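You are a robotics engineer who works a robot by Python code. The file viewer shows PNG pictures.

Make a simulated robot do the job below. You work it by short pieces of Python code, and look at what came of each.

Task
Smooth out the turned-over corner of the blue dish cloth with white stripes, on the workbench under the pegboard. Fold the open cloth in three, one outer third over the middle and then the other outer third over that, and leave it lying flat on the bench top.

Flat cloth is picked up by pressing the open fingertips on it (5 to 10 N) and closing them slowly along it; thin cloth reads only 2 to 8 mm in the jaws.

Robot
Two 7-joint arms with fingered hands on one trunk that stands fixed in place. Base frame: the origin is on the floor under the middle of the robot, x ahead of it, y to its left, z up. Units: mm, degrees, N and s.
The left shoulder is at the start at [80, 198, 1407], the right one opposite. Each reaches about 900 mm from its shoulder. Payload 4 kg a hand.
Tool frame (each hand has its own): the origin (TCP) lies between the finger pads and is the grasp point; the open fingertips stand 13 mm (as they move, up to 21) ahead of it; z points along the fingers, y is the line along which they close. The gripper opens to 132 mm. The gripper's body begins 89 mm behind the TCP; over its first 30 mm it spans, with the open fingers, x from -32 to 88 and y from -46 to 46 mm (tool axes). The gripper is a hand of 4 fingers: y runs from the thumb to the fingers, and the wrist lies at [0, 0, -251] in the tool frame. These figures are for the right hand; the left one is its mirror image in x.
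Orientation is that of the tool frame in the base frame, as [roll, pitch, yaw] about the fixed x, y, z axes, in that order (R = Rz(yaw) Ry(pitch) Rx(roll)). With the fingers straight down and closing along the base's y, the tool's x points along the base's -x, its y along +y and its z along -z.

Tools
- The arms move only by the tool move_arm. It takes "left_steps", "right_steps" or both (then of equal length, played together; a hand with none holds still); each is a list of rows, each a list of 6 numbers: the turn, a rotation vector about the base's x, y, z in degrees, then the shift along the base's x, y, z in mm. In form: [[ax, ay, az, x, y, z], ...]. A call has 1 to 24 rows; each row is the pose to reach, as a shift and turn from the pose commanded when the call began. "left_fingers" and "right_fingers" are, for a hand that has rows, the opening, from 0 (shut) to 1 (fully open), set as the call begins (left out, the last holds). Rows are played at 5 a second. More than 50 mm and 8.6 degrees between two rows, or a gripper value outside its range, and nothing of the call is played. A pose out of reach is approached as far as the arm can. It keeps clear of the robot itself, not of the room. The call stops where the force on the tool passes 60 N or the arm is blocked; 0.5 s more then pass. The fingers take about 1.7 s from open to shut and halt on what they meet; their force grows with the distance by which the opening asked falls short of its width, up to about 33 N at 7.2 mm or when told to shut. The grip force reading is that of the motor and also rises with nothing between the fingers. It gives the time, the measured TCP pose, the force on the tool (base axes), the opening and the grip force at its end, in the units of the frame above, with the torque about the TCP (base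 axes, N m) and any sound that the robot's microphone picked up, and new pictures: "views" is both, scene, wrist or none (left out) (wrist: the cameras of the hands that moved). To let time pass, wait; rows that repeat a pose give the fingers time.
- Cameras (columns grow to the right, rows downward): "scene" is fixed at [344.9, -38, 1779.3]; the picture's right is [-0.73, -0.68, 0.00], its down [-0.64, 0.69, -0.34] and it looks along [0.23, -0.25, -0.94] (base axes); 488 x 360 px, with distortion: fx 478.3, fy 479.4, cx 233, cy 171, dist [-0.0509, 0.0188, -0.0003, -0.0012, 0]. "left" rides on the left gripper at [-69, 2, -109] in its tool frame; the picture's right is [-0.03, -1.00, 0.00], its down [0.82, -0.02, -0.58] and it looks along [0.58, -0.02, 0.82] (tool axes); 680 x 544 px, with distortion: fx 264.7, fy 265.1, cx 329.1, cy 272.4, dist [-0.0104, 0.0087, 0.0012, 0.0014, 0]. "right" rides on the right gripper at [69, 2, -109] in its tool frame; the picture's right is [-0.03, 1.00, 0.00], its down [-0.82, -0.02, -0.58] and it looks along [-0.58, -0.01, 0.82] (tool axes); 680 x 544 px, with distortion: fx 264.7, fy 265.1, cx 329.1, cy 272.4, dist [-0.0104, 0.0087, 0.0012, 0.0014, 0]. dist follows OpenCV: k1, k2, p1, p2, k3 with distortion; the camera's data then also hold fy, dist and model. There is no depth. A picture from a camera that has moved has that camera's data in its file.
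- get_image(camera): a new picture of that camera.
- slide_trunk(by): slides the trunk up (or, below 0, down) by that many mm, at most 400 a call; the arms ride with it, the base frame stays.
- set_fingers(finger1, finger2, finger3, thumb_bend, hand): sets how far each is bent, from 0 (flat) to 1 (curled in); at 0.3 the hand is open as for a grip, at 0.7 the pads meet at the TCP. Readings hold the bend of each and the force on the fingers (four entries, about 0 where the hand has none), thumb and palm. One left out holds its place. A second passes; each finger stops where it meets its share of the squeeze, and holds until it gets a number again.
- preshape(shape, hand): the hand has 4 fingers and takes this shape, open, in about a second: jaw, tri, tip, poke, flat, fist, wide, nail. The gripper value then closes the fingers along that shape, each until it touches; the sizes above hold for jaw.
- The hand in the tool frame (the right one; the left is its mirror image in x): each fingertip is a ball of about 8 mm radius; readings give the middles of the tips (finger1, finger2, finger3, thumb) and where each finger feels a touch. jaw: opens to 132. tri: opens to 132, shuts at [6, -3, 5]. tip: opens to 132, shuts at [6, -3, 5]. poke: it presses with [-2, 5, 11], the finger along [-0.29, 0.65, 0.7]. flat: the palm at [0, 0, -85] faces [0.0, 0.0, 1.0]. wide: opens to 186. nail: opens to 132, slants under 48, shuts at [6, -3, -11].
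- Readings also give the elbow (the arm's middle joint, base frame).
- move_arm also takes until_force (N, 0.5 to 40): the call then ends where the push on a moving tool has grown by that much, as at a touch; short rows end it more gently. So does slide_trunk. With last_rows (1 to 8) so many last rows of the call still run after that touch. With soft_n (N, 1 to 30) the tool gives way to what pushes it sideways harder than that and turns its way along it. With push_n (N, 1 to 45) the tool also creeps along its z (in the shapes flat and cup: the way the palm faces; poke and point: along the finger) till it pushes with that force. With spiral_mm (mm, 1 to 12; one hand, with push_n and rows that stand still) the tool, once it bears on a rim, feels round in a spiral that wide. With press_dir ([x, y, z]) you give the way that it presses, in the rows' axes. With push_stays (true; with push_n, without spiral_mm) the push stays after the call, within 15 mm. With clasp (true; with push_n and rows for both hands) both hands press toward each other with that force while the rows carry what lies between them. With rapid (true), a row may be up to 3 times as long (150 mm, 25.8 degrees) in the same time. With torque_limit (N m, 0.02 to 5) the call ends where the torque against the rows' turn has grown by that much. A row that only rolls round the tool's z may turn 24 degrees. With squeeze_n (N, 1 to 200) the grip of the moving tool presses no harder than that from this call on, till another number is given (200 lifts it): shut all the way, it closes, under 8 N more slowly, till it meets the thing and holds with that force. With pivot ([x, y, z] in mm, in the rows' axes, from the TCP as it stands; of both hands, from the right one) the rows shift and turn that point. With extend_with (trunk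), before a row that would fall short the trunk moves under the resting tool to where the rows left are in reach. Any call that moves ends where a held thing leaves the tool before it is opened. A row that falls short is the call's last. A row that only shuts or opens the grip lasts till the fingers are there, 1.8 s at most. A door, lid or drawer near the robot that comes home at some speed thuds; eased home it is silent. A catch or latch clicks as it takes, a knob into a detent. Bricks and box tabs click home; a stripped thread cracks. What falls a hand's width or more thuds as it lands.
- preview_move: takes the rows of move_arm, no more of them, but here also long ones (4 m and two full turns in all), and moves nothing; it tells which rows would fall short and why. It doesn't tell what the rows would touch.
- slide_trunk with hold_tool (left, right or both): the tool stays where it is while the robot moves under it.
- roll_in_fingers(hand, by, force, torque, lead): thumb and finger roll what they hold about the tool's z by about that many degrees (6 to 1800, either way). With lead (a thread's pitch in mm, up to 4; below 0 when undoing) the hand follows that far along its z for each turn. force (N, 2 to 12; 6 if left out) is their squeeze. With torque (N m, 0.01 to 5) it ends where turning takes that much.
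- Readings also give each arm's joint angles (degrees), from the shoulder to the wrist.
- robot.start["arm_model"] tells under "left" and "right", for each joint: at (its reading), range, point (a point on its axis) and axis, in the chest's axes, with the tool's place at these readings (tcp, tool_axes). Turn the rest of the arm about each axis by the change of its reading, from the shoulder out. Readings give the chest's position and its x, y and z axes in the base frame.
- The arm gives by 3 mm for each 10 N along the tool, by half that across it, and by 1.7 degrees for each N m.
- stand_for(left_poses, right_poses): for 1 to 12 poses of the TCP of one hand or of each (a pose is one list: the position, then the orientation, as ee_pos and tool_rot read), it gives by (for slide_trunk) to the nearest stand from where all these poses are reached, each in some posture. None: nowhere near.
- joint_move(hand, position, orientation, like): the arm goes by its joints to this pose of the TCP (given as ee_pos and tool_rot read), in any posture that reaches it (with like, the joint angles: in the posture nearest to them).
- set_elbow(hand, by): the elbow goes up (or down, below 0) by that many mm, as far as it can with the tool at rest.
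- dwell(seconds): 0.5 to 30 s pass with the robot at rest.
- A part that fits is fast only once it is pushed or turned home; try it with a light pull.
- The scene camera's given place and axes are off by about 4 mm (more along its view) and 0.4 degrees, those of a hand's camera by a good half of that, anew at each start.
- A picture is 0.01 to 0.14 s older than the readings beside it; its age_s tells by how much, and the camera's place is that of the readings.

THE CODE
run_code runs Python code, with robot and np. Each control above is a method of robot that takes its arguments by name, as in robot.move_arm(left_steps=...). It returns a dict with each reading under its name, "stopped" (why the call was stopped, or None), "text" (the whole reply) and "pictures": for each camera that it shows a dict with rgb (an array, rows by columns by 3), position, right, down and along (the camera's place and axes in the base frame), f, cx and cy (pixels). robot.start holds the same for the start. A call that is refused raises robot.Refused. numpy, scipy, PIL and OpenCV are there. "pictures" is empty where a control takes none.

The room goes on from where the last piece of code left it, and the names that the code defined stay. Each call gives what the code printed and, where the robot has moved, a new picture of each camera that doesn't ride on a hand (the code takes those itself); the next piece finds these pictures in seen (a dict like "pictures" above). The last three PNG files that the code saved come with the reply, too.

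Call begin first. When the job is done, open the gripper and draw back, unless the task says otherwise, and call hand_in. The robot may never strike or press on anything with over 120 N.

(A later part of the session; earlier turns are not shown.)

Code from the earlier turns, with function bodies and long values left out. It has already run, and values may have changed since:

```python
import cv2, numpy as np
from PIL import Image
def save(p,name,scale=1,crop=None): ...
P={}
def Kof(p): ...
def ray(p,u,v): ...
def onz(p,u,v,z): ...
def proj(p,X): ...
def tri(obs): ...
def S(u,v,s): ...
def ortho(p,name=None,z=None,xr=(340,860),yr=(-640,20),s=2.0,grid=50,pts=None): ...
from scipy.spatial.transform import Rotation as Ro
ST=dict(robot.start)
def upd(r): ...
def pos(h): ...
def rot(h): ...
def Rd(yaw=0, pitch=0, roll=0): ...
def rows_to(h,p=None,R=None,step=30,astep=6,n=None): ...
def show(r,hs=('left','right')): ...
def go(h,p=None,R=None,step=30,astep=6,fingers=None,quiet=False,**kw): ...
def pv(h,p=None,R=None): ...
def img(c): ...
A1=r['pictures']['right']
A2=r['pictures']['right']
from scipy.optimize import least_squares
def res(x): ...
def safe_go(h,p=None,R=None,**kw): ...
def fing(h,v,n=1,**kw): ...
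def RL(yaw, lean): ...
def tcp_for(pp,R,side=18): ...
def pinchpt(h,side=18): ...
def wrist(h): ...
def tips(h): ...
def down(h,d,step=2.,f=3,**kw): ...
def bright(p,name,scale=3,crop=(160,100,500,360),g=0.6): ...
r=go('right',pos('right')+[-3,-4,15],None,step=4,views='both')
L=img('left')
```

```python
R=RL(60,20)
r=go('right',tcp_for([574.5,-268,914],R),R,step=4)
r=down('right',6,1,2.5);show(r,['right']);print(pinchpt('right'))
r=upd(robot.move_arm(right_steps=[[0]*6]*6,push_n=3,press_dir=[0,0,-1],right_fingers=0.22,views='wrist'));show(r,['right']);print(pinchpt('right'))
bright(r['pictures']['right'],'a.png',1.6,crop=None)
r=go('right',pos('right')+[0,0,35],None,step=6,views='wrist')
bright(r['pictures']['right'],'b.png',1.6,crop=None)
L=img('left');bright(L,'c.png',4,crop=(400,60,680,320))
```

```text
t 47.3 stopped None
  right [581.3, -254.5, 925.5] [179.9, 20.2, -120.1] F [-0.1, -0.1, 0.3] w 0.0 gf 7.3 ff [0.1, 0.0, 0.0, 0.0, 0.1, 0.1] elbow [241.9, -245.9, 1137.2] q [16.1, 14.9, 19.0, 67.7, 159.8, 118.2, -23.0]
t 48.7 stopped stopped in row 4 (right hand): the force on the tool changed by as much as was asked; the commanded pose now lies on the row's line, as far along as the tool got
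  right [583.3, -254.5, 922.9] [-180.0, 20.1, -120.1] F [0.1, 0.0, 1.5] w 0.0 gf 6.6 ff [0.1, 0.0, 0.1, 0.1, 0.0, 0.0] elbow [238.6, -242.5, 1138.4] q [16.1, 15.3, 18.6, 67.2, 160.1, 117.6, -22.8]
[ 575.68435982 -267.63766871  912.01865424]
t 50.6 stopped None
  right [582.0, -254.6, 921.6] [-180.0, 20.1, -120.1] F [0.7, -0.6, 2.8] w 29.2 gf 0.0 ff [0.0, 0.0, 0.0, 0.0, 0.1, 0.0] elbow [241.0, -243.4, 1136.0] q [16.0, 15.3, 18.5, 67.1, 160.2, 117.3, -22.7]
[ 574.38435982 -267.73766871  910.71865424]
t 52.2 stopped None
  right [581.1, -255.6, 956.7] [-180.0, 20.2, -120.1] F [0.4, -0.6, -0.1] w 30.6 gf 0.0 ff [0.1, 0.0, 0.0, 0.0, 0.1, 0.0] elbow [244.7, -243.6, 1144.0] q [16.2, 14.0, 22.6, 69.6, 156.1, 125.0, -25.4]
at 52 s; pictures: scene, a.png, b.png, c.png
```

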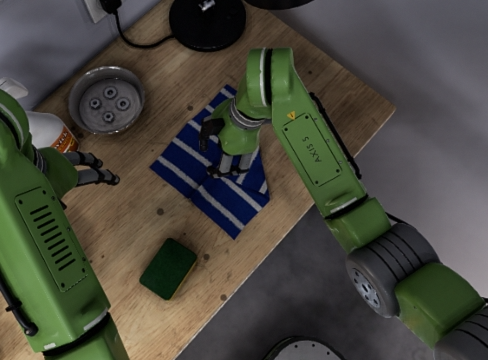

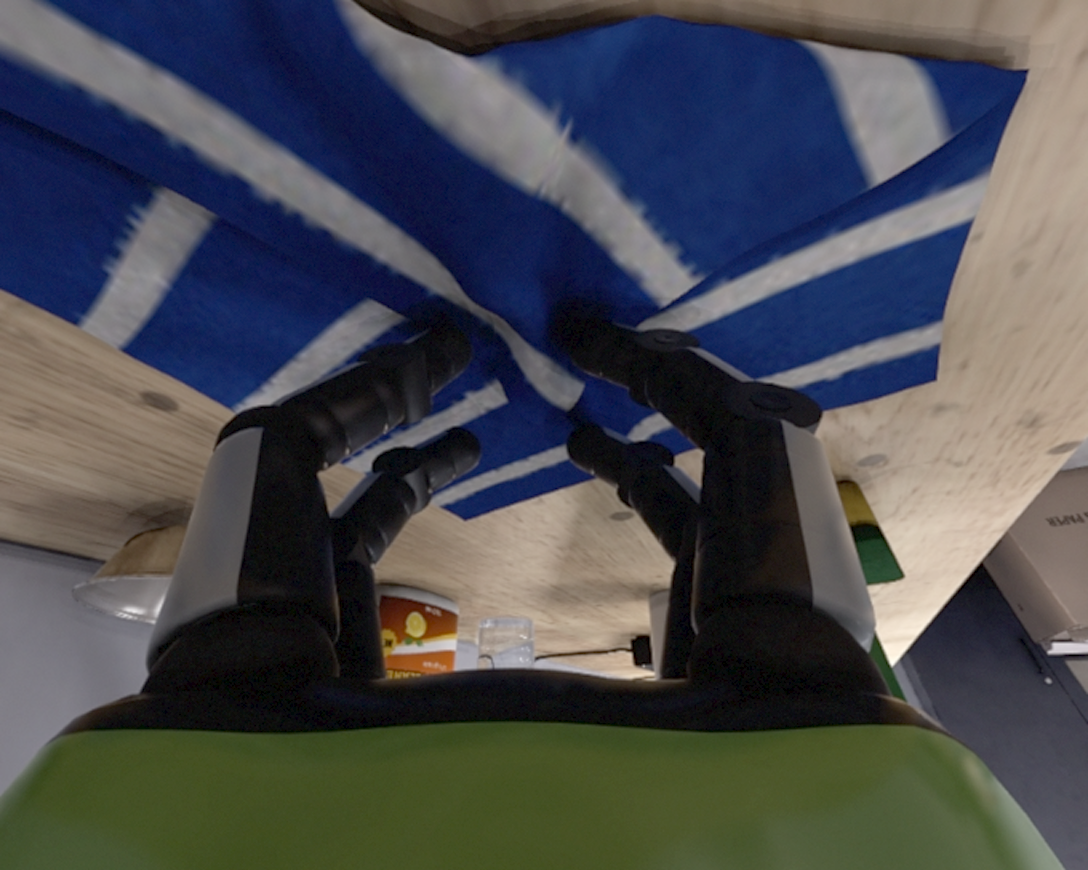

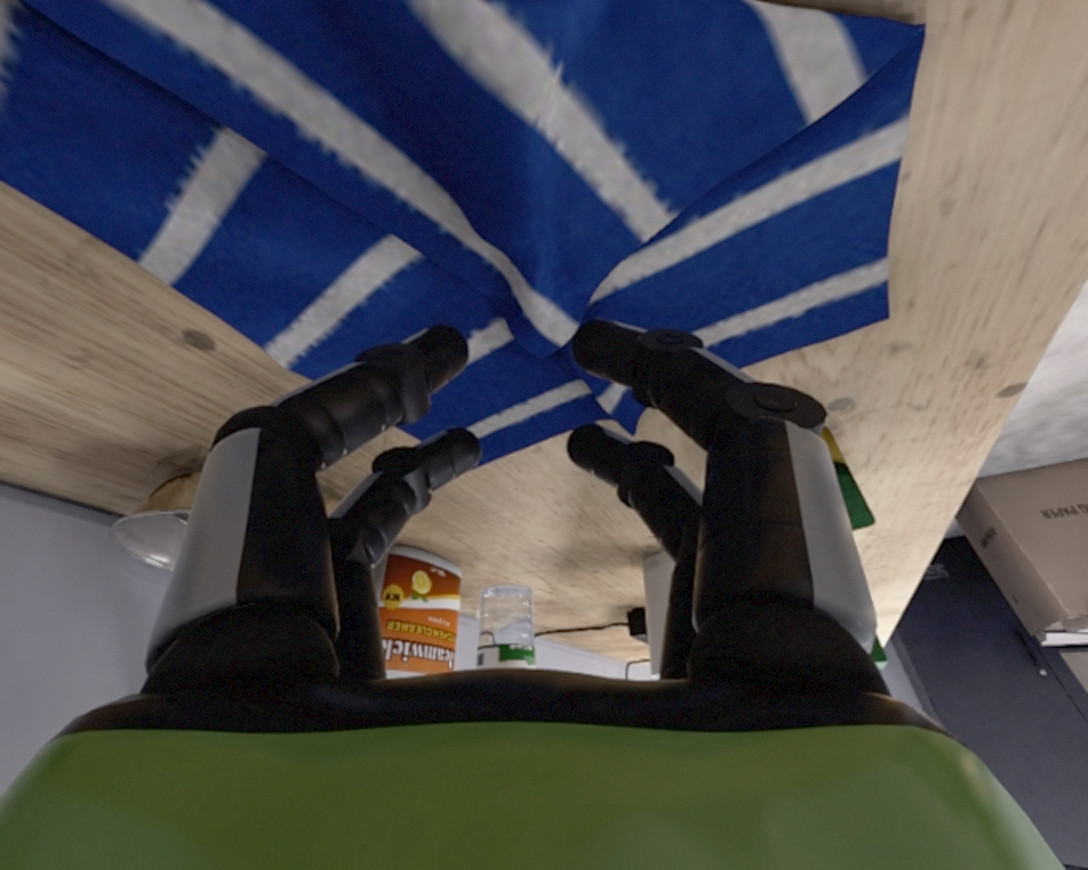

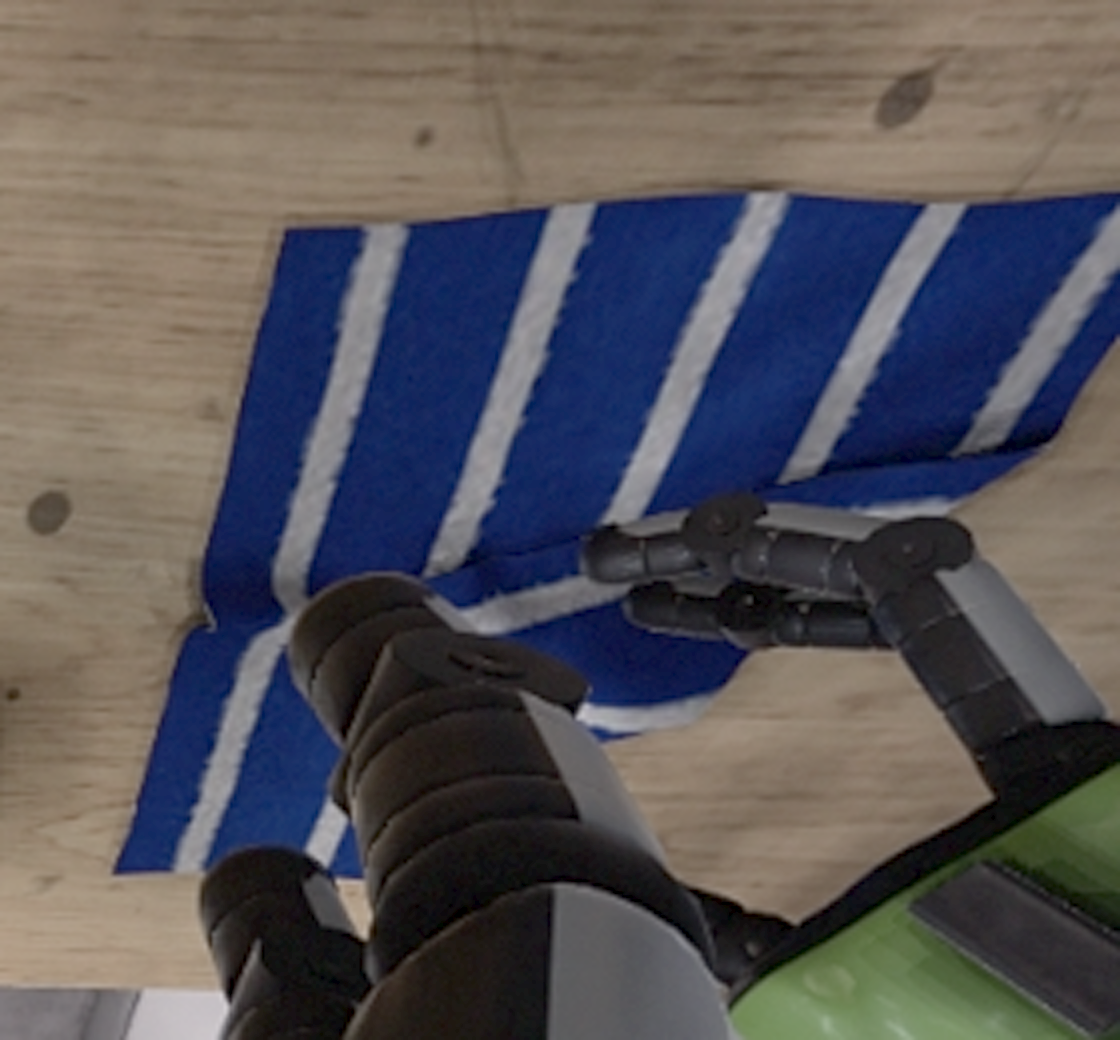

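```python
R=RL(0,10)
r=safe_go('right',[545,-262,975],R,fingers=1.0,views='wrist')
D1=r['pictures']['right'];bright(D1,'a.png',1.8,crop=(0,0,680,430))
r=safe_go('right',[440,-340,1000],RL(20,10),views='both')
D2=r['pictures']['right'];D3=r['pictures']['scene']
ortho(D3,'b.png',xr=(420,740),yr=(-460,-130),s=3.2)
L=img('left');bright(L,'c.png',4,crop=(400,60,680,320))
```

```text
t 54.9 stopped None
  right [545.3, -262.6, 973.7] [180.0, 9.8, 179.9] F [0.2, 0.5, -0.1] w 131.4 gf 0.0 ff [0.1, 0.0, 0.0, 0.2, 0.0, 0.1] elbow [209.6, -217.5, 1126.1] q [8.5, 4.5, 26.8, 83.6, 132.7, 132.7, 33.3]
t 56.4 stopped None
  right [442.1, -338.4, 1001.0] [-180.0, 10.2, -160.0] F [0.1, -0.7, 0.6] w 131.4 gf 0.0 ff [0.0, 0.0, 0.0, 0.1, 0.1, 0.1] elbow [144.7, -228.6, 1127.4] q [26.2, -14.8, 44.0, 90.9, 127.8, 148.0, -12.8]
at 56 s; pictures: scene, a.png, b.png, c.png
```

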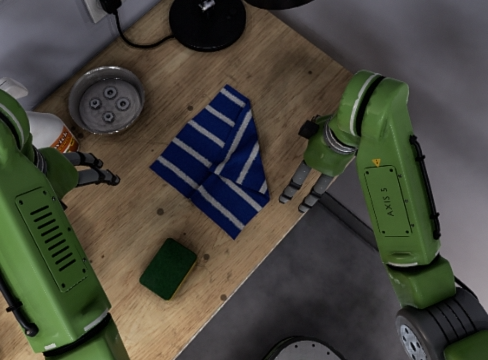

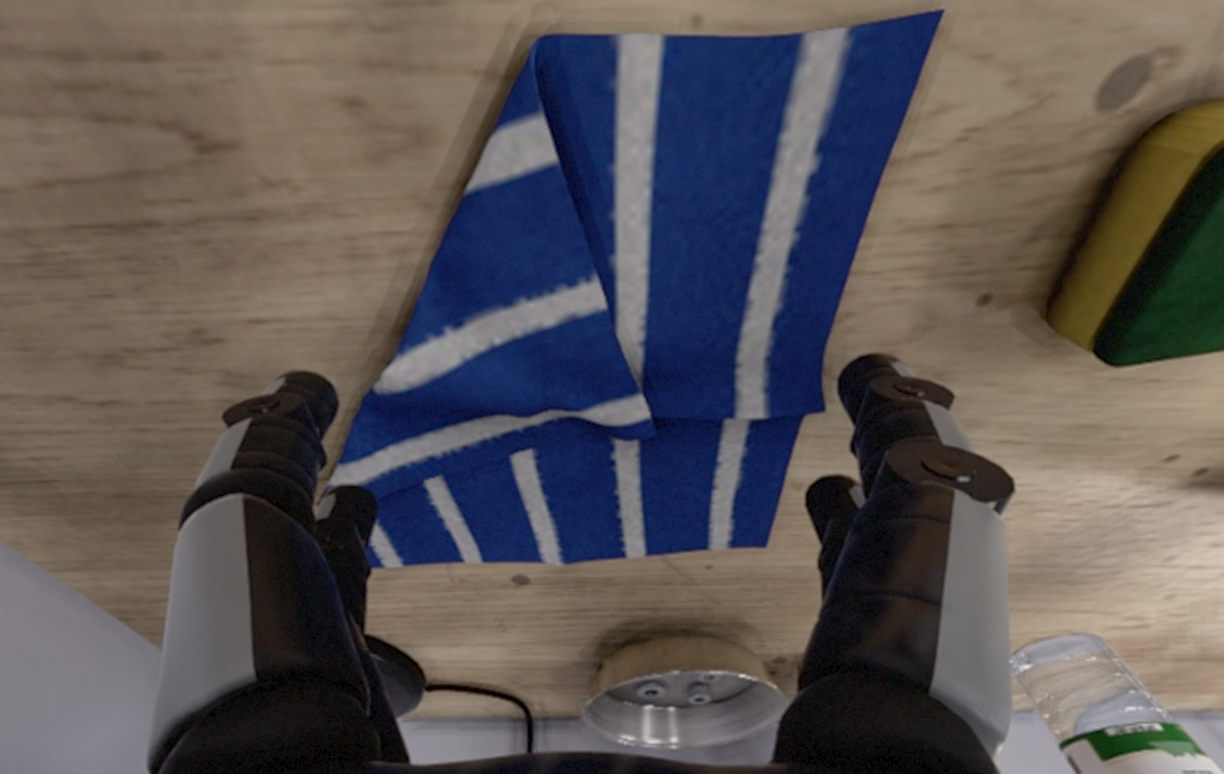

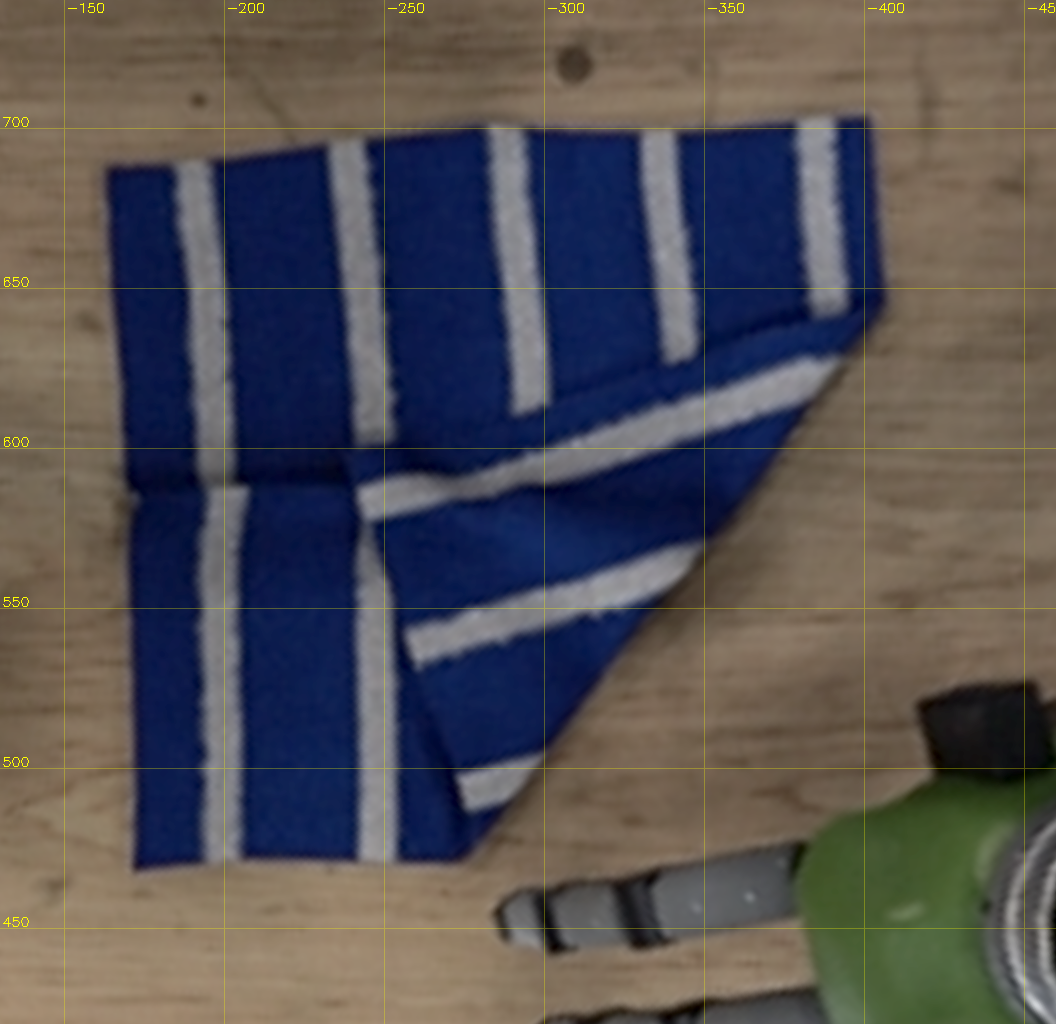

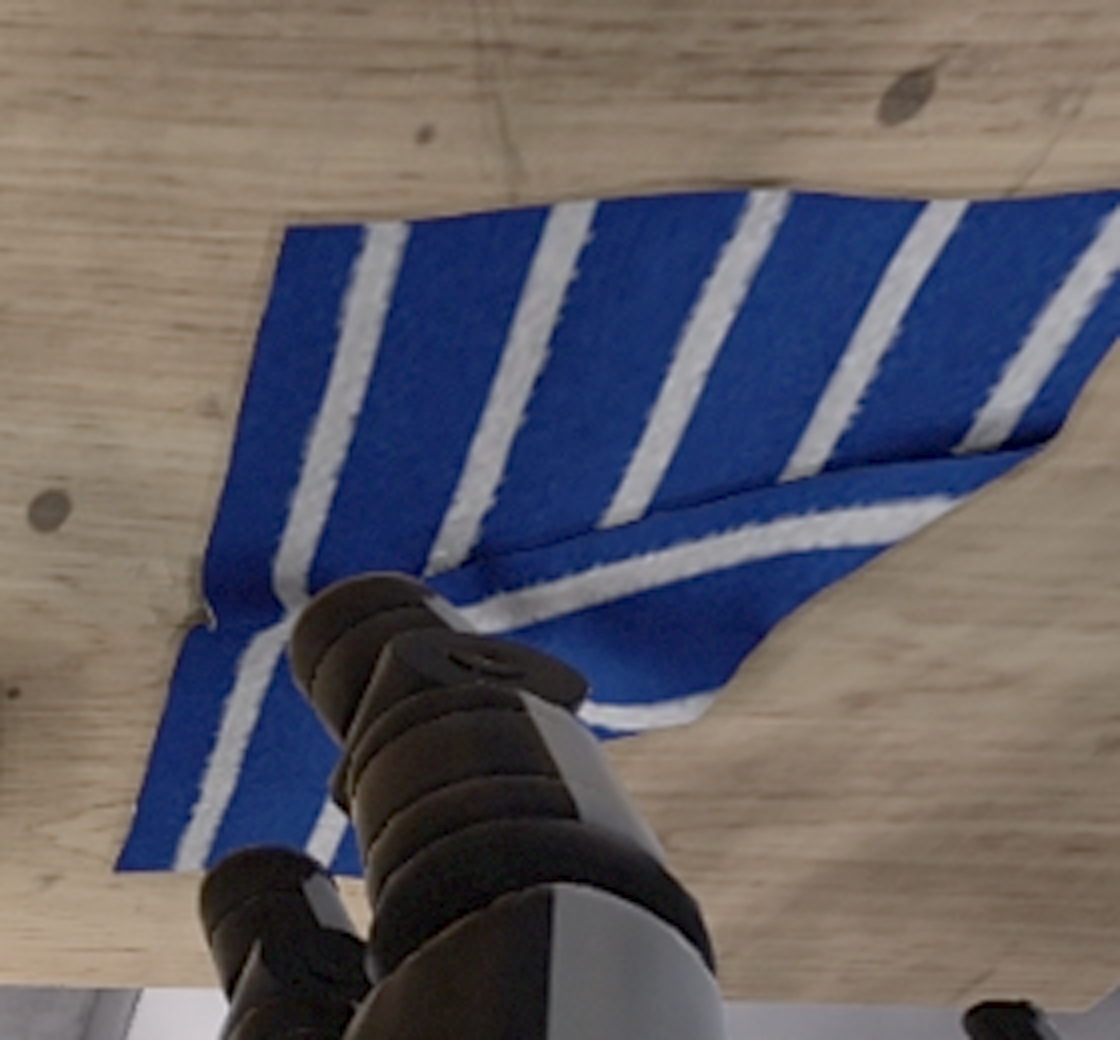

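```python
R=RL(-25,25)
print(R.apply([0,0,-251]))
r=safe_go('right',[555,-255,965],R,fingers=1.0,views='wrist')
D4=r['pictures']['right'];bright(D4,'a.png',3,crop=(150,50,550,350))
bright(D1,'b.png',3,crop=(150,0,550,330))
```

```text
[-96.13857761  44.83015498 227.48325455]
t 58.5 stopped None
  right [554.0, -254.1, 963.8] [180.0, 24.7, 155.1] F [-0.6, 0.1, 1.2] w 131.4 gf 0.0 ff [0.0, 0.0, 0.0, 0.0, 0.0, 0.0] elbow [162.3, -197.4, 1101.5] q [1.9, -1.0, 18.6, 96.6, 134.6, 110.9, 74.9]
at 58 s; pictures: scene, a.png, b.png
```

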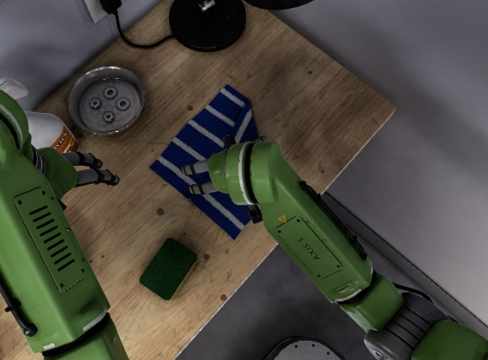

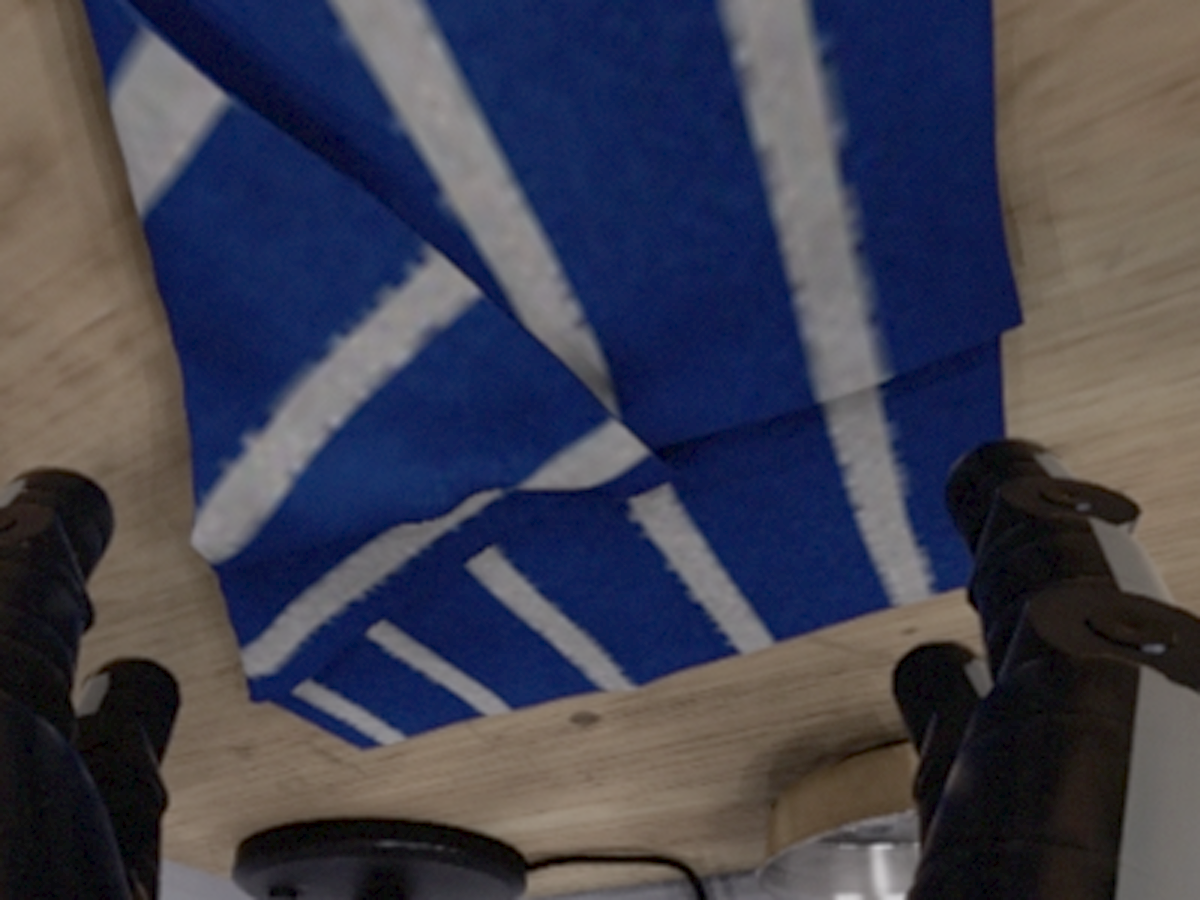

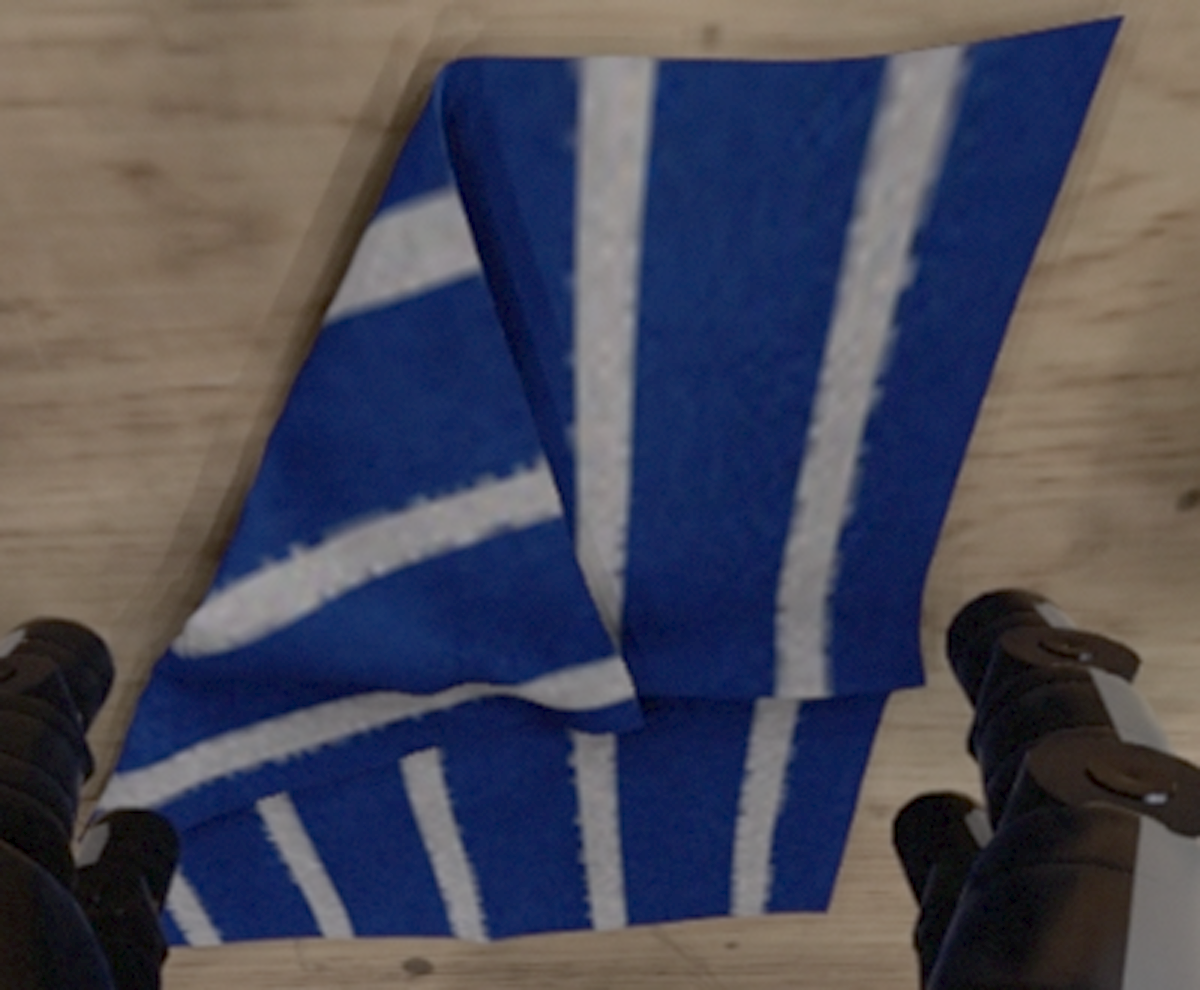

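```python
def C(u,v,s,crop): a=S(u,v,s);return (a[0]+crop[0],a[1]+crop[1])
c4=(150,50);c1=(150,0)
for n,a,b in [('s3 a',(148,27),(453,188)),('s3 b',(233,102),(481,273)),('s2 a',(428,246),(545,460)),('s2 b',(483,293),(563,513)),('s1 a',(613,418),(622,656)),('s1 b',(651,452),(634,697)),('tip',(668,466),(642,727)),('ridgeL',(1023,322),(924,686)),('farstripe',(775,641),(626,925))]:
    X,e=tri([(D4,*C(*a,3,c4)),(D1,*C(*b,3,c1))]);print(n,X.round(1),np.round(e,1))
```

```text
s3 a [ 476.8 -272.8  909.1] [0.3 0.3]
s3 b [ 488.3 -269.2  909.4] [0.4 0.4]
s2 a [ 522.1 -259.1  902.3] [0.7 0.7]
s2 b [ 534.2 -255.3  901.6] [0.3 0.3]
s1 a [ 564.4 -242.   911.5] [0.5 0.5]
s1 b [ 576.8 -238.4  911.1] [0.4 0.4]
tip [ 585.3 -236.3  910.2] [1.9 1.9]
ridgeL [ 573.2 -169.8  914.4] [0.3 0.3]
farstripe [ 687.2 -233.5  897.6] [0. 0.]
at 58 s; pictures: none, as the robot has not moved
```

```python
AM=robot.start['arm_model']
def fk(h,q,chest=None):
    m=AM[h];chest=np.array(ST['chest position'] if chest is None else chest,float)
    R=np.eye(3);t=np.zeros(3);pts=[]
    for i in range(7):
        p=np.array(m['point'][i]);a=np.array(m['axis'][i]);a=a/np.linalg.norm(a)
        pts.append(R@p+t+chest)
        Ri=Ro.from_rotvec(a*np.radians(q[i]-m['at'][i])).as_matrix()
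        t=t+R@(p-Ri@p);R=R@Ri
    return R@np.array(m['tcp'])+t+chest, R@np.array(m['tool_axes']).T, np.array(pts)
for h in ('left','right'):
    p,Rm,pts=fk(h,ST[h+'_joint angles']);print(p.round(1),pos(h),(Ro.from_matrix(Rm)*rot(h).inv()).magnitude()*57.3)
def ik(h,p,R,q0=None,cz=None):
    q0=np.array(ST[h+'_joint angles'] if q0 is None else q0,float)
    ch=np.array(ST['chest position'],float)
    if cz is not None: ch[2]=cz
    rg=np.array(AM[h]['range'])
    def f(q):
        P_,Rm,_=fk(h,q,ch)
        return np.r_[P_-p,(Ro.from_matrix(Rm)*R.inv()).as_rotvec()*250,(q-q0)*0.005]
    s=least_squares(f,np.clip(q0,rg[:,0]+1.1,rg[:,1]-1.1),bounds=(rg[:,0]+1,rg[:,1]-1))
    return s.x.round(0),round(float(np.linalg.norm(s.fun[:6])),1),fk(h,s.x,ch)[2]
print(ST['chest position'])
for cz in (1419,1340,1280):
  for yaw,lean,side in [(-90,30,18),(-70,30,18),(-60,30,18),(-40,30,18)]:
    R=RL(yaw,lean);q,e,pts=ik('left',tcp_for([590,-195,910],R,side),R,cz=cz);print(cz,yaw,lean,q,e,pts[3].round(),pts[5].round())
```

```text
[ 634.7   -6.4 1128.9] [ 637.    -8.4 1126.5] 0.36465919180043804
[ 553.6 -253.2  966.3] [ 554.  -254.1  963.8] 0.3808946062106218
[4.5, 0.1, 1417.5]
1419 -90 30 [ -35.   47.  -12.   60.  163.   94. -171.] 65.9 [ 287.   55. 1190.] [ 538. -121. 1181.]
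1419 -70 30 [ -36.   44.  -12.   63.  163.   86. -148.] 44.2 [ 272.   61. 1174.] [ 520. -119. 1166.]
1419 -60 30 [ -36.   42.  -12.   64.  163.   81. -136.] 29.6 [ 266.   63. 1169.] [ 513. -120. 1156.]
1419 -40 30 [ -37.   31.   11.   49.  162.   71. -113.] 0.0 [ 261.   63. 1174.] [ 504. -123. 1141.]
1340 -90 30 [ -34.   50.  -12.   66.  163.  103. -171.] 47.6 [ 297.   55. 1121.] [ 550. -115. 1160.]
1340 -70 30 [ -33.   46.  -12.   72.  163.   99. -155.] 20.4 [ 286.   64. 1105.] [ 539. -103. 1154.]
1340 -60 30 [ -34.   44.  -12.   74.  163.   95. -144.] 7.1 [ 278.   67. 1097.] [ 529. -103. 1145.]
1340 -40 30 [ -37.   28.   18.   57.  156.   88. -118.] 0.0 [ 261.   62. 1103.] [ 504. -123. 1141.]
1280 -90 30 [ -33.   45.    2.   63.  163.  110. -171.] 43.8 [ 306.   54. 1075.] [ 556. -109. 1147.]
1280 -70 30 [ -32.   49.  -12.   76.  163.  108. -159.] 2.9 [ 299.   64. 1057.] [ 550.  -91. 1143.]
1280 -60 30 [ -33.   31.   22.   58.  162.  101. -146.] 0.0 [ 285.   66. 1065.] [ 534.  -97. 1141.]
1280 -40 30 [ -37.   29.   23.   61.  151.   99. -123.] 0.0 [ 269.   57. 1057.] [ 504. -123. 1141.]
at 58 s; pictures: none, as the robot has not moved
```

```python
rng=np.random.default_rng(0)
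def ikall(h,p,R,cz,n=10):
    rg=np.array(AM[h]['range']);out={}
    for i in range(n):
        q0=np.r_[ST[h+'_joint angles'][0],30,30,50,rng.uniform(-150,150),rng.choice([-1,1])*110,rng.uniform(-150,150)]
        q,e,pts=ik(h,p,R,q0,cz)
        k=int(np.sign(q[5]))
        if k not in out or e<out[k][1]: out[k]=(q,e)
    return out
for cz in (1400,1280):
  for yaw,lean,side in [(-90,30,18),(-70,30,18),(90,-30,-18),(110,-30,-18)]:
    R=RL(yaw,lean);print(cz,yaw,lean,ikall('left',tcp_for([590,-195,910],R,side),R,cz))
```

```text
1400 -90 30 {1: (array([ -32.,   82.,  -25.,    3., -163.,   51., -171.]), 46.8), -1: (array([-29.,  49.,   8.,  23.,  51., -79.,  43.]), 0.0)}
1400 -70 30 {-1: (array([-31.,  36.,  12.,  43.,  42., -79.,  70.]), 0.0), 1: (array([ -31.,   82.,  -25.,    3., -163.,   50., -162.]), 19.2)}
1400 90 -30 {-1: (array([ -29.,   49.,    6.,   26.,   51.,  -80., -136.]), 0.0), 1: (array([ -29.,   79.,  -20.,    3., -163.,   61.,   -6.]), 0.0)}
1400 110 -30 {1: (array([ -31.,   82.,  -25.,    3., -163.,   50.,   18.]), 19.2), -1: (array([ -32.,   37.,    8.,   46.,   42.,  -80., -110.]), 0.0)}
1280 -90 30 {-1: (array([ -29.,   40.,   23.,   39.,   59., -105.,   64.]), 0.0), 1: (array([-29.,  55., -12.,  67., 163., 119., 171.]), 27.6)}
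1280 -70 30 {-1: (array([-31.,  26.,  57.,  12.,  44., -86.,  75.]), 0.0), 1: (array([ -32.,   49.,  -12.,   76.,  163.,  108., -159.]), 2.9)}
1280 90 -30 {-1: (array([ -29.,   42.,   18.,   43.,   60., -107., -114.]), 0.0), 1: (array([-30.,  54., -12.,  68., 163., 116.,  -3.]), 20.0)}
1280 110 -30 {-1: (array([ -32.,   36.,   15.,   59.,   51., -104.,  -93.]), 0.0), 1: (array([-32.,  49., -12.,  76., 163., 108.,  21.]), 2.9)}
at 58 s; pictures: none, as the robot has not moved
```

```python
def eul(R): return [float(v) for v in R.as_euler('xyz',degrees=True)]
pa=np.array([520,100,1170.]);Ra=RL(-40,45)
print(robot.preview_move(left_steps=rows_to('left',pa,Ra,50,8))['text'])
qa,e,pts=ik('left',pa,Ra);print(qa,e,pts.round())
pb=np.array([540,60,1170.]);Rb=RL(-60,45)
qb,e,pts=ik('left',pb,Rb,q0=[-10,0,50,80,40,-80,70]);print(qb,e,pts.round())
for t in np.linspace(0,1,9):
    p,Rm,pts=fk('left',qa+(qb-qa)*t);print(round(t,2),p.round(),pts[5].round(),pts[3].round())
print(onz(P['left'],*S(345,288,1.5),1000))
```

```text
every row is in reach
left fingertips at the last pose, as now bent (base frame): [[577.0, 147.0, 1181.0], [558.0, 163.0, 1155.0], [463.0, 50.0, 1155.0], [482.0, 34.0, 1181.0]]
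[   3.   -6.   34.  116.  160.  134. -164.] 0.0 [[  81.  199. 1518.]
 [  81.  199. 1418.]
 [  65.  198. 1250.]
 [ 177.  204. 1120.]
 [ 263.  208. 1179.]
 [ 384.  214. 1348.]
 [ 422.  183. 1298.]]
[   2.  -19.   74.   71.   82. -123.   87.] 0.0 [[  81.  199. 1518.]
 [  81.  199. 1418.]
 [  27.  197. 1259.]
 [ 186.  203. 1194.]
 [ 285.  207. 1223.]
 [ 451.  214. 1348.]
 [ 476.  171. 1298.]]
0.0 [ 519.  102. 1167.] [ 383.  215. 1346.] [ 175.  204. 1119.]
0.12 [ 606.  217. 1209.] [ 394.  215. 1345.] [ 178.  204. 1127.]
0.25 [ 639.  301. 1310.] [ 405.  215. 1344.] [ 180.  204. 1135.]
0.38 [ 631.  310. 1429.] [ 415.  214. 1343.] [ 182.  203. 1143.]
0.5 [ 608.  240. 1513.] [ 424.  214. 1343.] [ 184.  203. 1152.]
0.62 [ 589.  125. 1518.] [ 433.  214. 1343.] [ 185.  203. 1161.]
0.75 [ 579.   26. 1437.] [ 440.  213. 1343.] [ 185.  203. 1171.]
0.88 [ 566.   -4. 1299.] [ 447.  213. 1343.] [ 186.  203. 1182.]
1.0 [ 539.   57. 1165.] [ 453.  212. 1343.] [ 185.  202. 1192.]
[ 623.49926971   80.63617695 1000.        ]
at 58 s; pictures: scene
```

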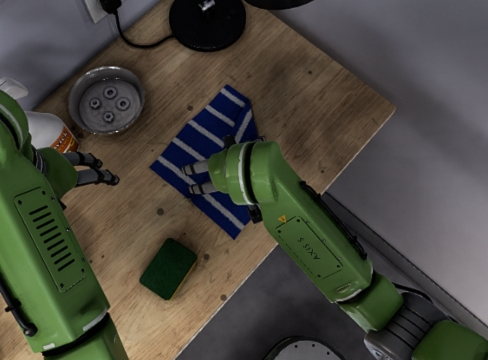

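```python
qs=[np.array(ST['left_joint angles']),np.array([-10,5,50,55,110,105,-80.]),np.array([-8,-10,35,55,90,45,-35.]),np.array([-8,-10,35,55,70,-25,15.]),np.array([-15,0,45,60,55,-85,60.])]
for a,b in zip(qs[:-1],qs[1:]):
    for t in np.linspace(0.25,1,4):
        p,Rm,pts=fk('left',a+(b-a)*t);print(round(t,2),p.round(),pts[5].round(),pts[3].round())
    print()
```

```text
0.25 [ 652.   63. 1095.] [ 621.   26. 1341.] [ 339.  116. 1260.]
0.5 [ 661.  130. 1074.] [ 601.   58. 1307.] [ 314.  136. 1229.]
0.75 [ 661.  194. 1067.] [ 576.   88. 1278.] [ 285.  153. 1204.]
1.0 [ 654.  251. 1072.] [ 546.  117. 1255.] [ 252.  169. 1184.]

0.25 [ 658.  287. 1051.] [ 533.  123. 1195.] [ 232.  174. 1163.]
0.5 [ 662.  302. 1031.] [ 512.  131. 1136.] [ 208.  179. 1145.]
0.75 [ 663.  297. 1003.] [ 483.  139. 1080.] [ 183.  184. 1129.]
1.0 [655. 274. 963.] [ 447.  147. 1028.] [ 156.  188. 1115.]

0.25 [685. 216. 985.] [ 447.  147. 1028.] [ 156.  188. 1115.]
0.5 [696. 150. 990.] [ 447.  147. 1028.] [ 156.  188. 1115.]
0.75 [686.  86. 977.] [ 447.  147. 1028.] [ 156.  188. 1115.]
1.0 [657.  34. 947.] [ 447.  147. 1028.] [ 156.  188. 1115.]

0.25 [651. -19. 976.] [ 472.  132. 1069.] [ 174.  183. 1124.]
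0.5 [637. -54. 996.] [ 491.  115. 1112.] [ 191.  177. 1134.]
0.75 [ 621.  -70. 1011.] [ 506.   99. 1156.] [ 207.  169. 1145.]
1.0 [ 609.  -68. 1024.] [ 515.   83. 1202.] [ 221.  162. 1157.]
at 58 s; pictures: none, as the robot has not moved
```

```python
qs=[np.array(ST['left_joint angles']),np.array([-12,-5,65,58,110,110,-80.]),np.array([-12,-22,70,65,95,50,-35.]),np.array([-12,-22,70,65,75,-25,15.]),np.array([-15,-10,65,62,55,-90,60.])]
for a,b in zip(qs[:-1],qs[1:]):
    for t in np.linspace(0.25,1,4):
        p,Rm,pts=fk('left',a+(b-a)*t);print(round(t,2),p.round(),pts[5].round(),pts[3].round())
    print()
```

```text
0.25 [ 647.   55. 1104.] [ 611.   24. 1351.] [ 333.  116. 1259.]
0.5 [ 651.  116. 1096.] [ 581.   54. 1329.] [ 302.  135. 1231.]
0.75 [ 645.  174. 1103.] [ 546.   82. 1315.] [ 266.  153. 1210.]
1.0 [ 631.  228. 1127.] [ 507.  109. 1310.] [ 227.  168. 1198.]

0.25 [ 648.  257. 1162.] [ 494.  111. 1297.] [ 212.  171. 1191.]
0.5 [ 662.  270. 1205.] [ 481.  114. 1285.] [ 197.  174. 1185.]
0.75 [ 671.  263. 1248.] [ 468.  117. 1273.] [ 181.  178. 1180.]
1.0 [ 674.  239. 1287.] [ 454.  120. 1263.] [ 166.  181. 1177.]

0.25 [ 685.  186. 1337.] [ 454.  120. 1263.] [ 166.  181. 1177.]
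0.5 [ 685.  119. 1362.] [ 454.  120. 1263.] [ 166.  181. 1177.]
0.75 [ 676.   49. 1357.] [ 454.  120. 1263.] [ 166.  181. 1177.]
1.0 [ 659.  -12. 1324.] [ 454.  120. 1263.] [ 166.  181. 1177.]

0.25 [ 646.  -58. 1286.] [ 462.  113. 1270.] [ 176.  178. 1178.]
0.5 [ 631.  -82. 1235.] [ 470.  106. 1277.] [ 186.  174. 1180.]
0.75 [ 617.  -83. 1181.] [ 477.   98. 1285.] [ 196.  170. 1183.]
1.0 [ 603.  -61. 1131.] [ 485.   91. 1293.] [ 206.  165. 1186.]
at 58 s; pictures: none, as the robot has not moved
```

```python
r=safe_go('right',[460,-350,1000],RL(20,15))
r=safe_go('left',[600,-10,1150],RL(-70,15),views='wrist')
if r: E1=r['pictures']['left'];bright(E1,'a.png',1.6,crop=None,g=0.8)
```

```text
t 60.5 stopped None
  right [459.9, -352.3, 999.1] [179.7, 15.1, -160.3] F [-0.5, 0.1, 1.0] w 131.4 gf 0.1 ff [0.0, 0.0, 0.0, 0.0, 0.1, 0.0] elbow [149.8, -237.2, 1121.6] q [29.1, -9.6, 36.3, 93.7, 136.8, 142.0, -9.0]
NOT MOVED: left hand would fall short: row 9 (row 9: joint 4, 7 at its end (1 is at the shoulder); short by 6.0 mm and 9.0 degrees; another posture of the arm reaches the last pose; with extend_with the robot looks for a place from which the rows are in reach)
left fingertips at the last pose, as now bent (base frame): [[674.0, -1.0, 1150.0], [662.0, 32.0, 1141.0], [523.0, -19.0, 1141.0], [535.0, -51.0, 1150.0]]
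at 61 s; pictures: scene
```

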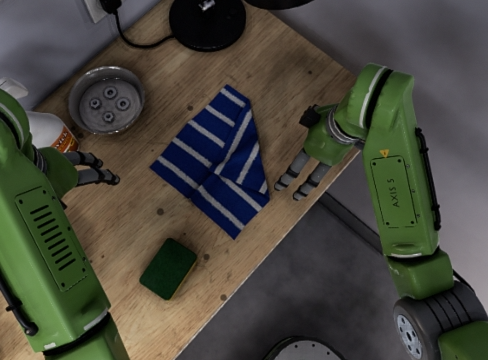

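```python
r=safe_go('left',[620,20,1160],RL(-35,0),views='wrist')
if r: E1=r['pictures']['left'];bright(E1,'a.png',1.6,crop=None,g=0.8)
```

```text
t 62.9 stopped None
  left [619.8, 21.7, 1160.7] [-179.9, 0.2, 144.9] F [0.6, 0.8, 0.0] w 131.8 gf 0.1 ff [0.1, 0.0, 0.0, 0.0, 0.0, 0.0] elbow [332.8, 116.9, 1335.1] q [-18.1, 36.6, 55.8, 19.5, 122.0, 145.4, -165.1]
at 63 s; pictures: scene, a.png
```

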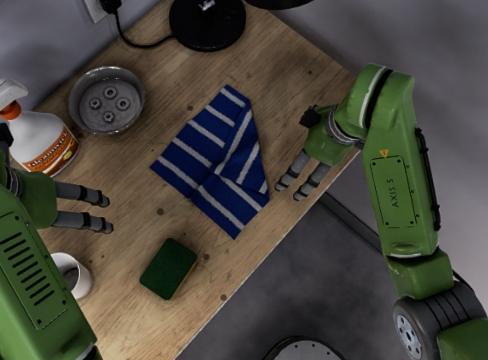

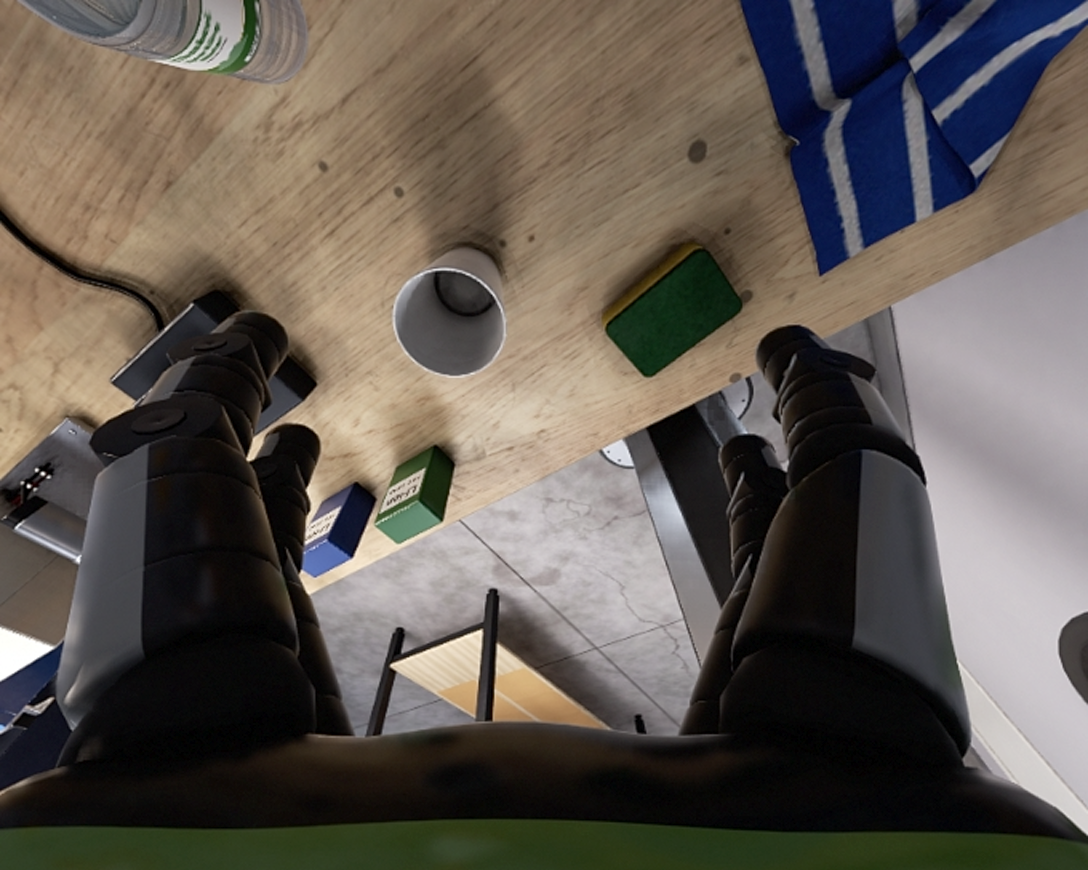

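```python
print('bottle near base edge',onz(A2,*S(836,269,1.5),901),onz(E1,*S(290,75,1.6),901))
print('bottle top',tri([(A2,*S(857,428,1.5)),(A1,*S(862,452,1.5)),(E1,*S(20,-30,1.6))]))
print('spray near base',onz(A2,*S(735,277,1.5),901))
qs=[np.array(ST['left_joint angles']),np.array([-14,-8,72,55,112,115,-100.]),np.array([-12,-25,72,68,95,50,-40.]),np.array([-12,-25,72,68,75,-25,15.]),np.array([-15,-10,65,62,55,-90,60.])]
for a,b in zip(qs[:-1],qs[1:]):
    for t in np.linspace(0.25,1,4):
        p,Rm,pts=fk('left',a+(b-a)*t);print(round(t,2),p.round(),pts[5].round(),pts[3].round())
```

```text
bottle near base edge [792.70736733  67.65047913 901.        ] [793.85093124  95.86120195 901.        ]
bottle top (array([ 784.34285662,   67.04170436, 1108.94423087]), [5.2680530586852505, 4.723011695678931, 9.127831766772688])
spray near base [809.90016876 -53.60104239 901.        ]
0.25 [ 627.   65. 1139.] [ 593.   40. 1387.] [ 312.  126. 1297.]
0.5 [ 630.  109. 1126.] [ 565.   58. 1364.] [ 285.  138. 1264.]
0.75 [ 625.  152. 1126.] [ 532.   76. 1346.] [ 254.  151. 1238.]
1.0 [ 614.  193. 1137.] [ 495.   94. 1335.] [ 220.  162. 1218.]
0.25 [ 636.  235. 1173.] [ 483.  101. 1320.] [ 205.  167. 1208.]
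0.5 [ 651.  258. 1220.] [ 469.  107. 1307.] [ 189.  172. 1199.]
0.75 [ 659.  260. 1269.] [ 455.  114. 1294.] [ 172.  177. 1192.]
1.0 [ 659.  240. 1312.] [ 440.  121. 1282.] [ 155.  181. 1185.]
0.25 [ 669.  187. 1363.] [ 440.  121. 1282.] [ 155.  181. 1185.]
0.5 [ 668.  120. 1389.] [ 440.  121. 1282.] [ 155.  181. 1185.]
0.75 [ 659.   50. 1384.] [ 440.  121. 1282.] [ 155.  181. 1185.]
1.0 [ 643.  -11. 1351.] [ 440.  121. 1282.] [ 155.  181. 1185.]
0.25 [ 635.  -57. 1307.] [ 451.  113. 1286.] [ 168.  177. 1186.]
0.5 [ 624.  -83. 1252.] [ 462.  105. 1290.] [ 180.  173. 1188.]
0.75 [ 613.  -85. 1193.] [ 473.   97. 1295.] [ 193.  169. 1190.]
1.0 [ 602.  -63. 1139.] [ 483.   89. 1301.] [ 205.  164. 1194.]
at 63 s; pictures: none, as the robot has not moved
```

```python
fing('left',0.1)
for q in qs[1:]:
    p,Rm,pts=fk('left',q)
    try:
        r=upd(robot.joint_move(hand='left',position=[float(v) for v in p],orientation=eul(Ro.from_matrix(Rm)),like=[float(v) for v in q]));show(r,['left'])
    except robot.Refused as e:
        print('refused',e);break
    if r['stopped'] or np.abs(np.array(r['left_joint angles'])-q).max()>25: print('unexpected');break
```

```text
t 67.4 stopped None
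  left [613.6, 192.5, 1137.3] [167.3, 36.0, -161.3] F [-0.3, -0.1, 0.1] w 13.1 gf 0.1 ff [0.0, 0.0, 0.0, 0.0, 0.1, 0.1] elbow [219.2, 164.4, 1213.1] q [-13.9, -7.6, 69.8, 57.7, 111.6, 115.9, -101.1]
t 69.2 stopped None
  left [658.9, 241.4, 1315.4] [-24.1, 82.7, 4.6] F [-0.7, -0.3, -0.6] w 13.1 gf 0.0 ff [0.1, 0.1, 0.0, 0.0, 0.0, 0.1] elbow [165.9, 182.4, 1154.0] q [-11.9, -14.9, 52.4, 84.6, 100.9, 53.0, -50.2]
t 71.4 stopped None
  left [642.0, -9.4, 1353.6] [50.1, 64.7, 20.0] F [-0.3, -0.3, -0.4] w 13.2 gf 0.0 ff [0.0, 0.1, 0.1, 0.1, 0.0, 0.0] elbow [149.5, 180.0, 1189.6] q [-11.7, -26.9, 75.0, 66.6, 76.7, -25.2, 13.6]
t 73.3 stopped None
  left [600.9, -61.4, 1139.5] [155.2, 44.9, 94.8] F [-0.3, 0.1, 0.3] w 13.2 gf 0.0 ff [0.0, 0.1, 0.1, 0.0, 0.1, 0.0] elbow [204.4, 167.6, 1194.8] q [-14.8, -12.1, 69.9, 59.6, 55.3, -90.3, 60.2]
at 73 s; pictures: scene
```

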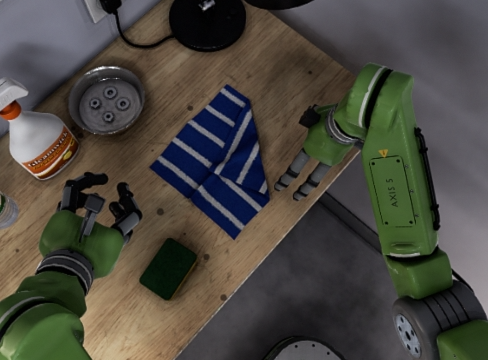

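```python
R=RL(-90,32)
r=safe_go('left',tcp_for([577,-192,985],R),R,fingers=0.72,views='wrist')
if r:
    E2=r['pictures']['left'];bright(E2,'a.png',1.6,crop=None,g=0.7)
    pv('left',tcp_for([590,-192,908],R),R)
    print(tips('left').round(1))
```

```text
t 75.2 stopped None
  left [576.9, -205.1, 999.9] [180.0, 31.9, 89.8] F [-1.4, 0.3, 0.5] w 94.7 gf 0.2 ff [0.1, 0.0, 0.0, 0.0, 0.0, 0.0] elbow [306.3, 72.9, 1247.9] q [-28.4, 31.2, 37.7, 21.8, 55.4, -90.5, 51.6]
every row is in reach
left fingertips at the last pose, as now bent (base frame): [[645.0, -223.0, 926.0], [645.0, -192.0, 907.0], [535.0, -193.0, 906.0], [535.0, -223.0, 926.0]]
[[ 631.7 -222.7 1005. ]
 [ 631.2 -193.3  986.3]
 [ 521.9 -192.4  985.8]
 [ 522.  -222.5 1005.5]]
at 75 s; pictures: scene, a.png
```

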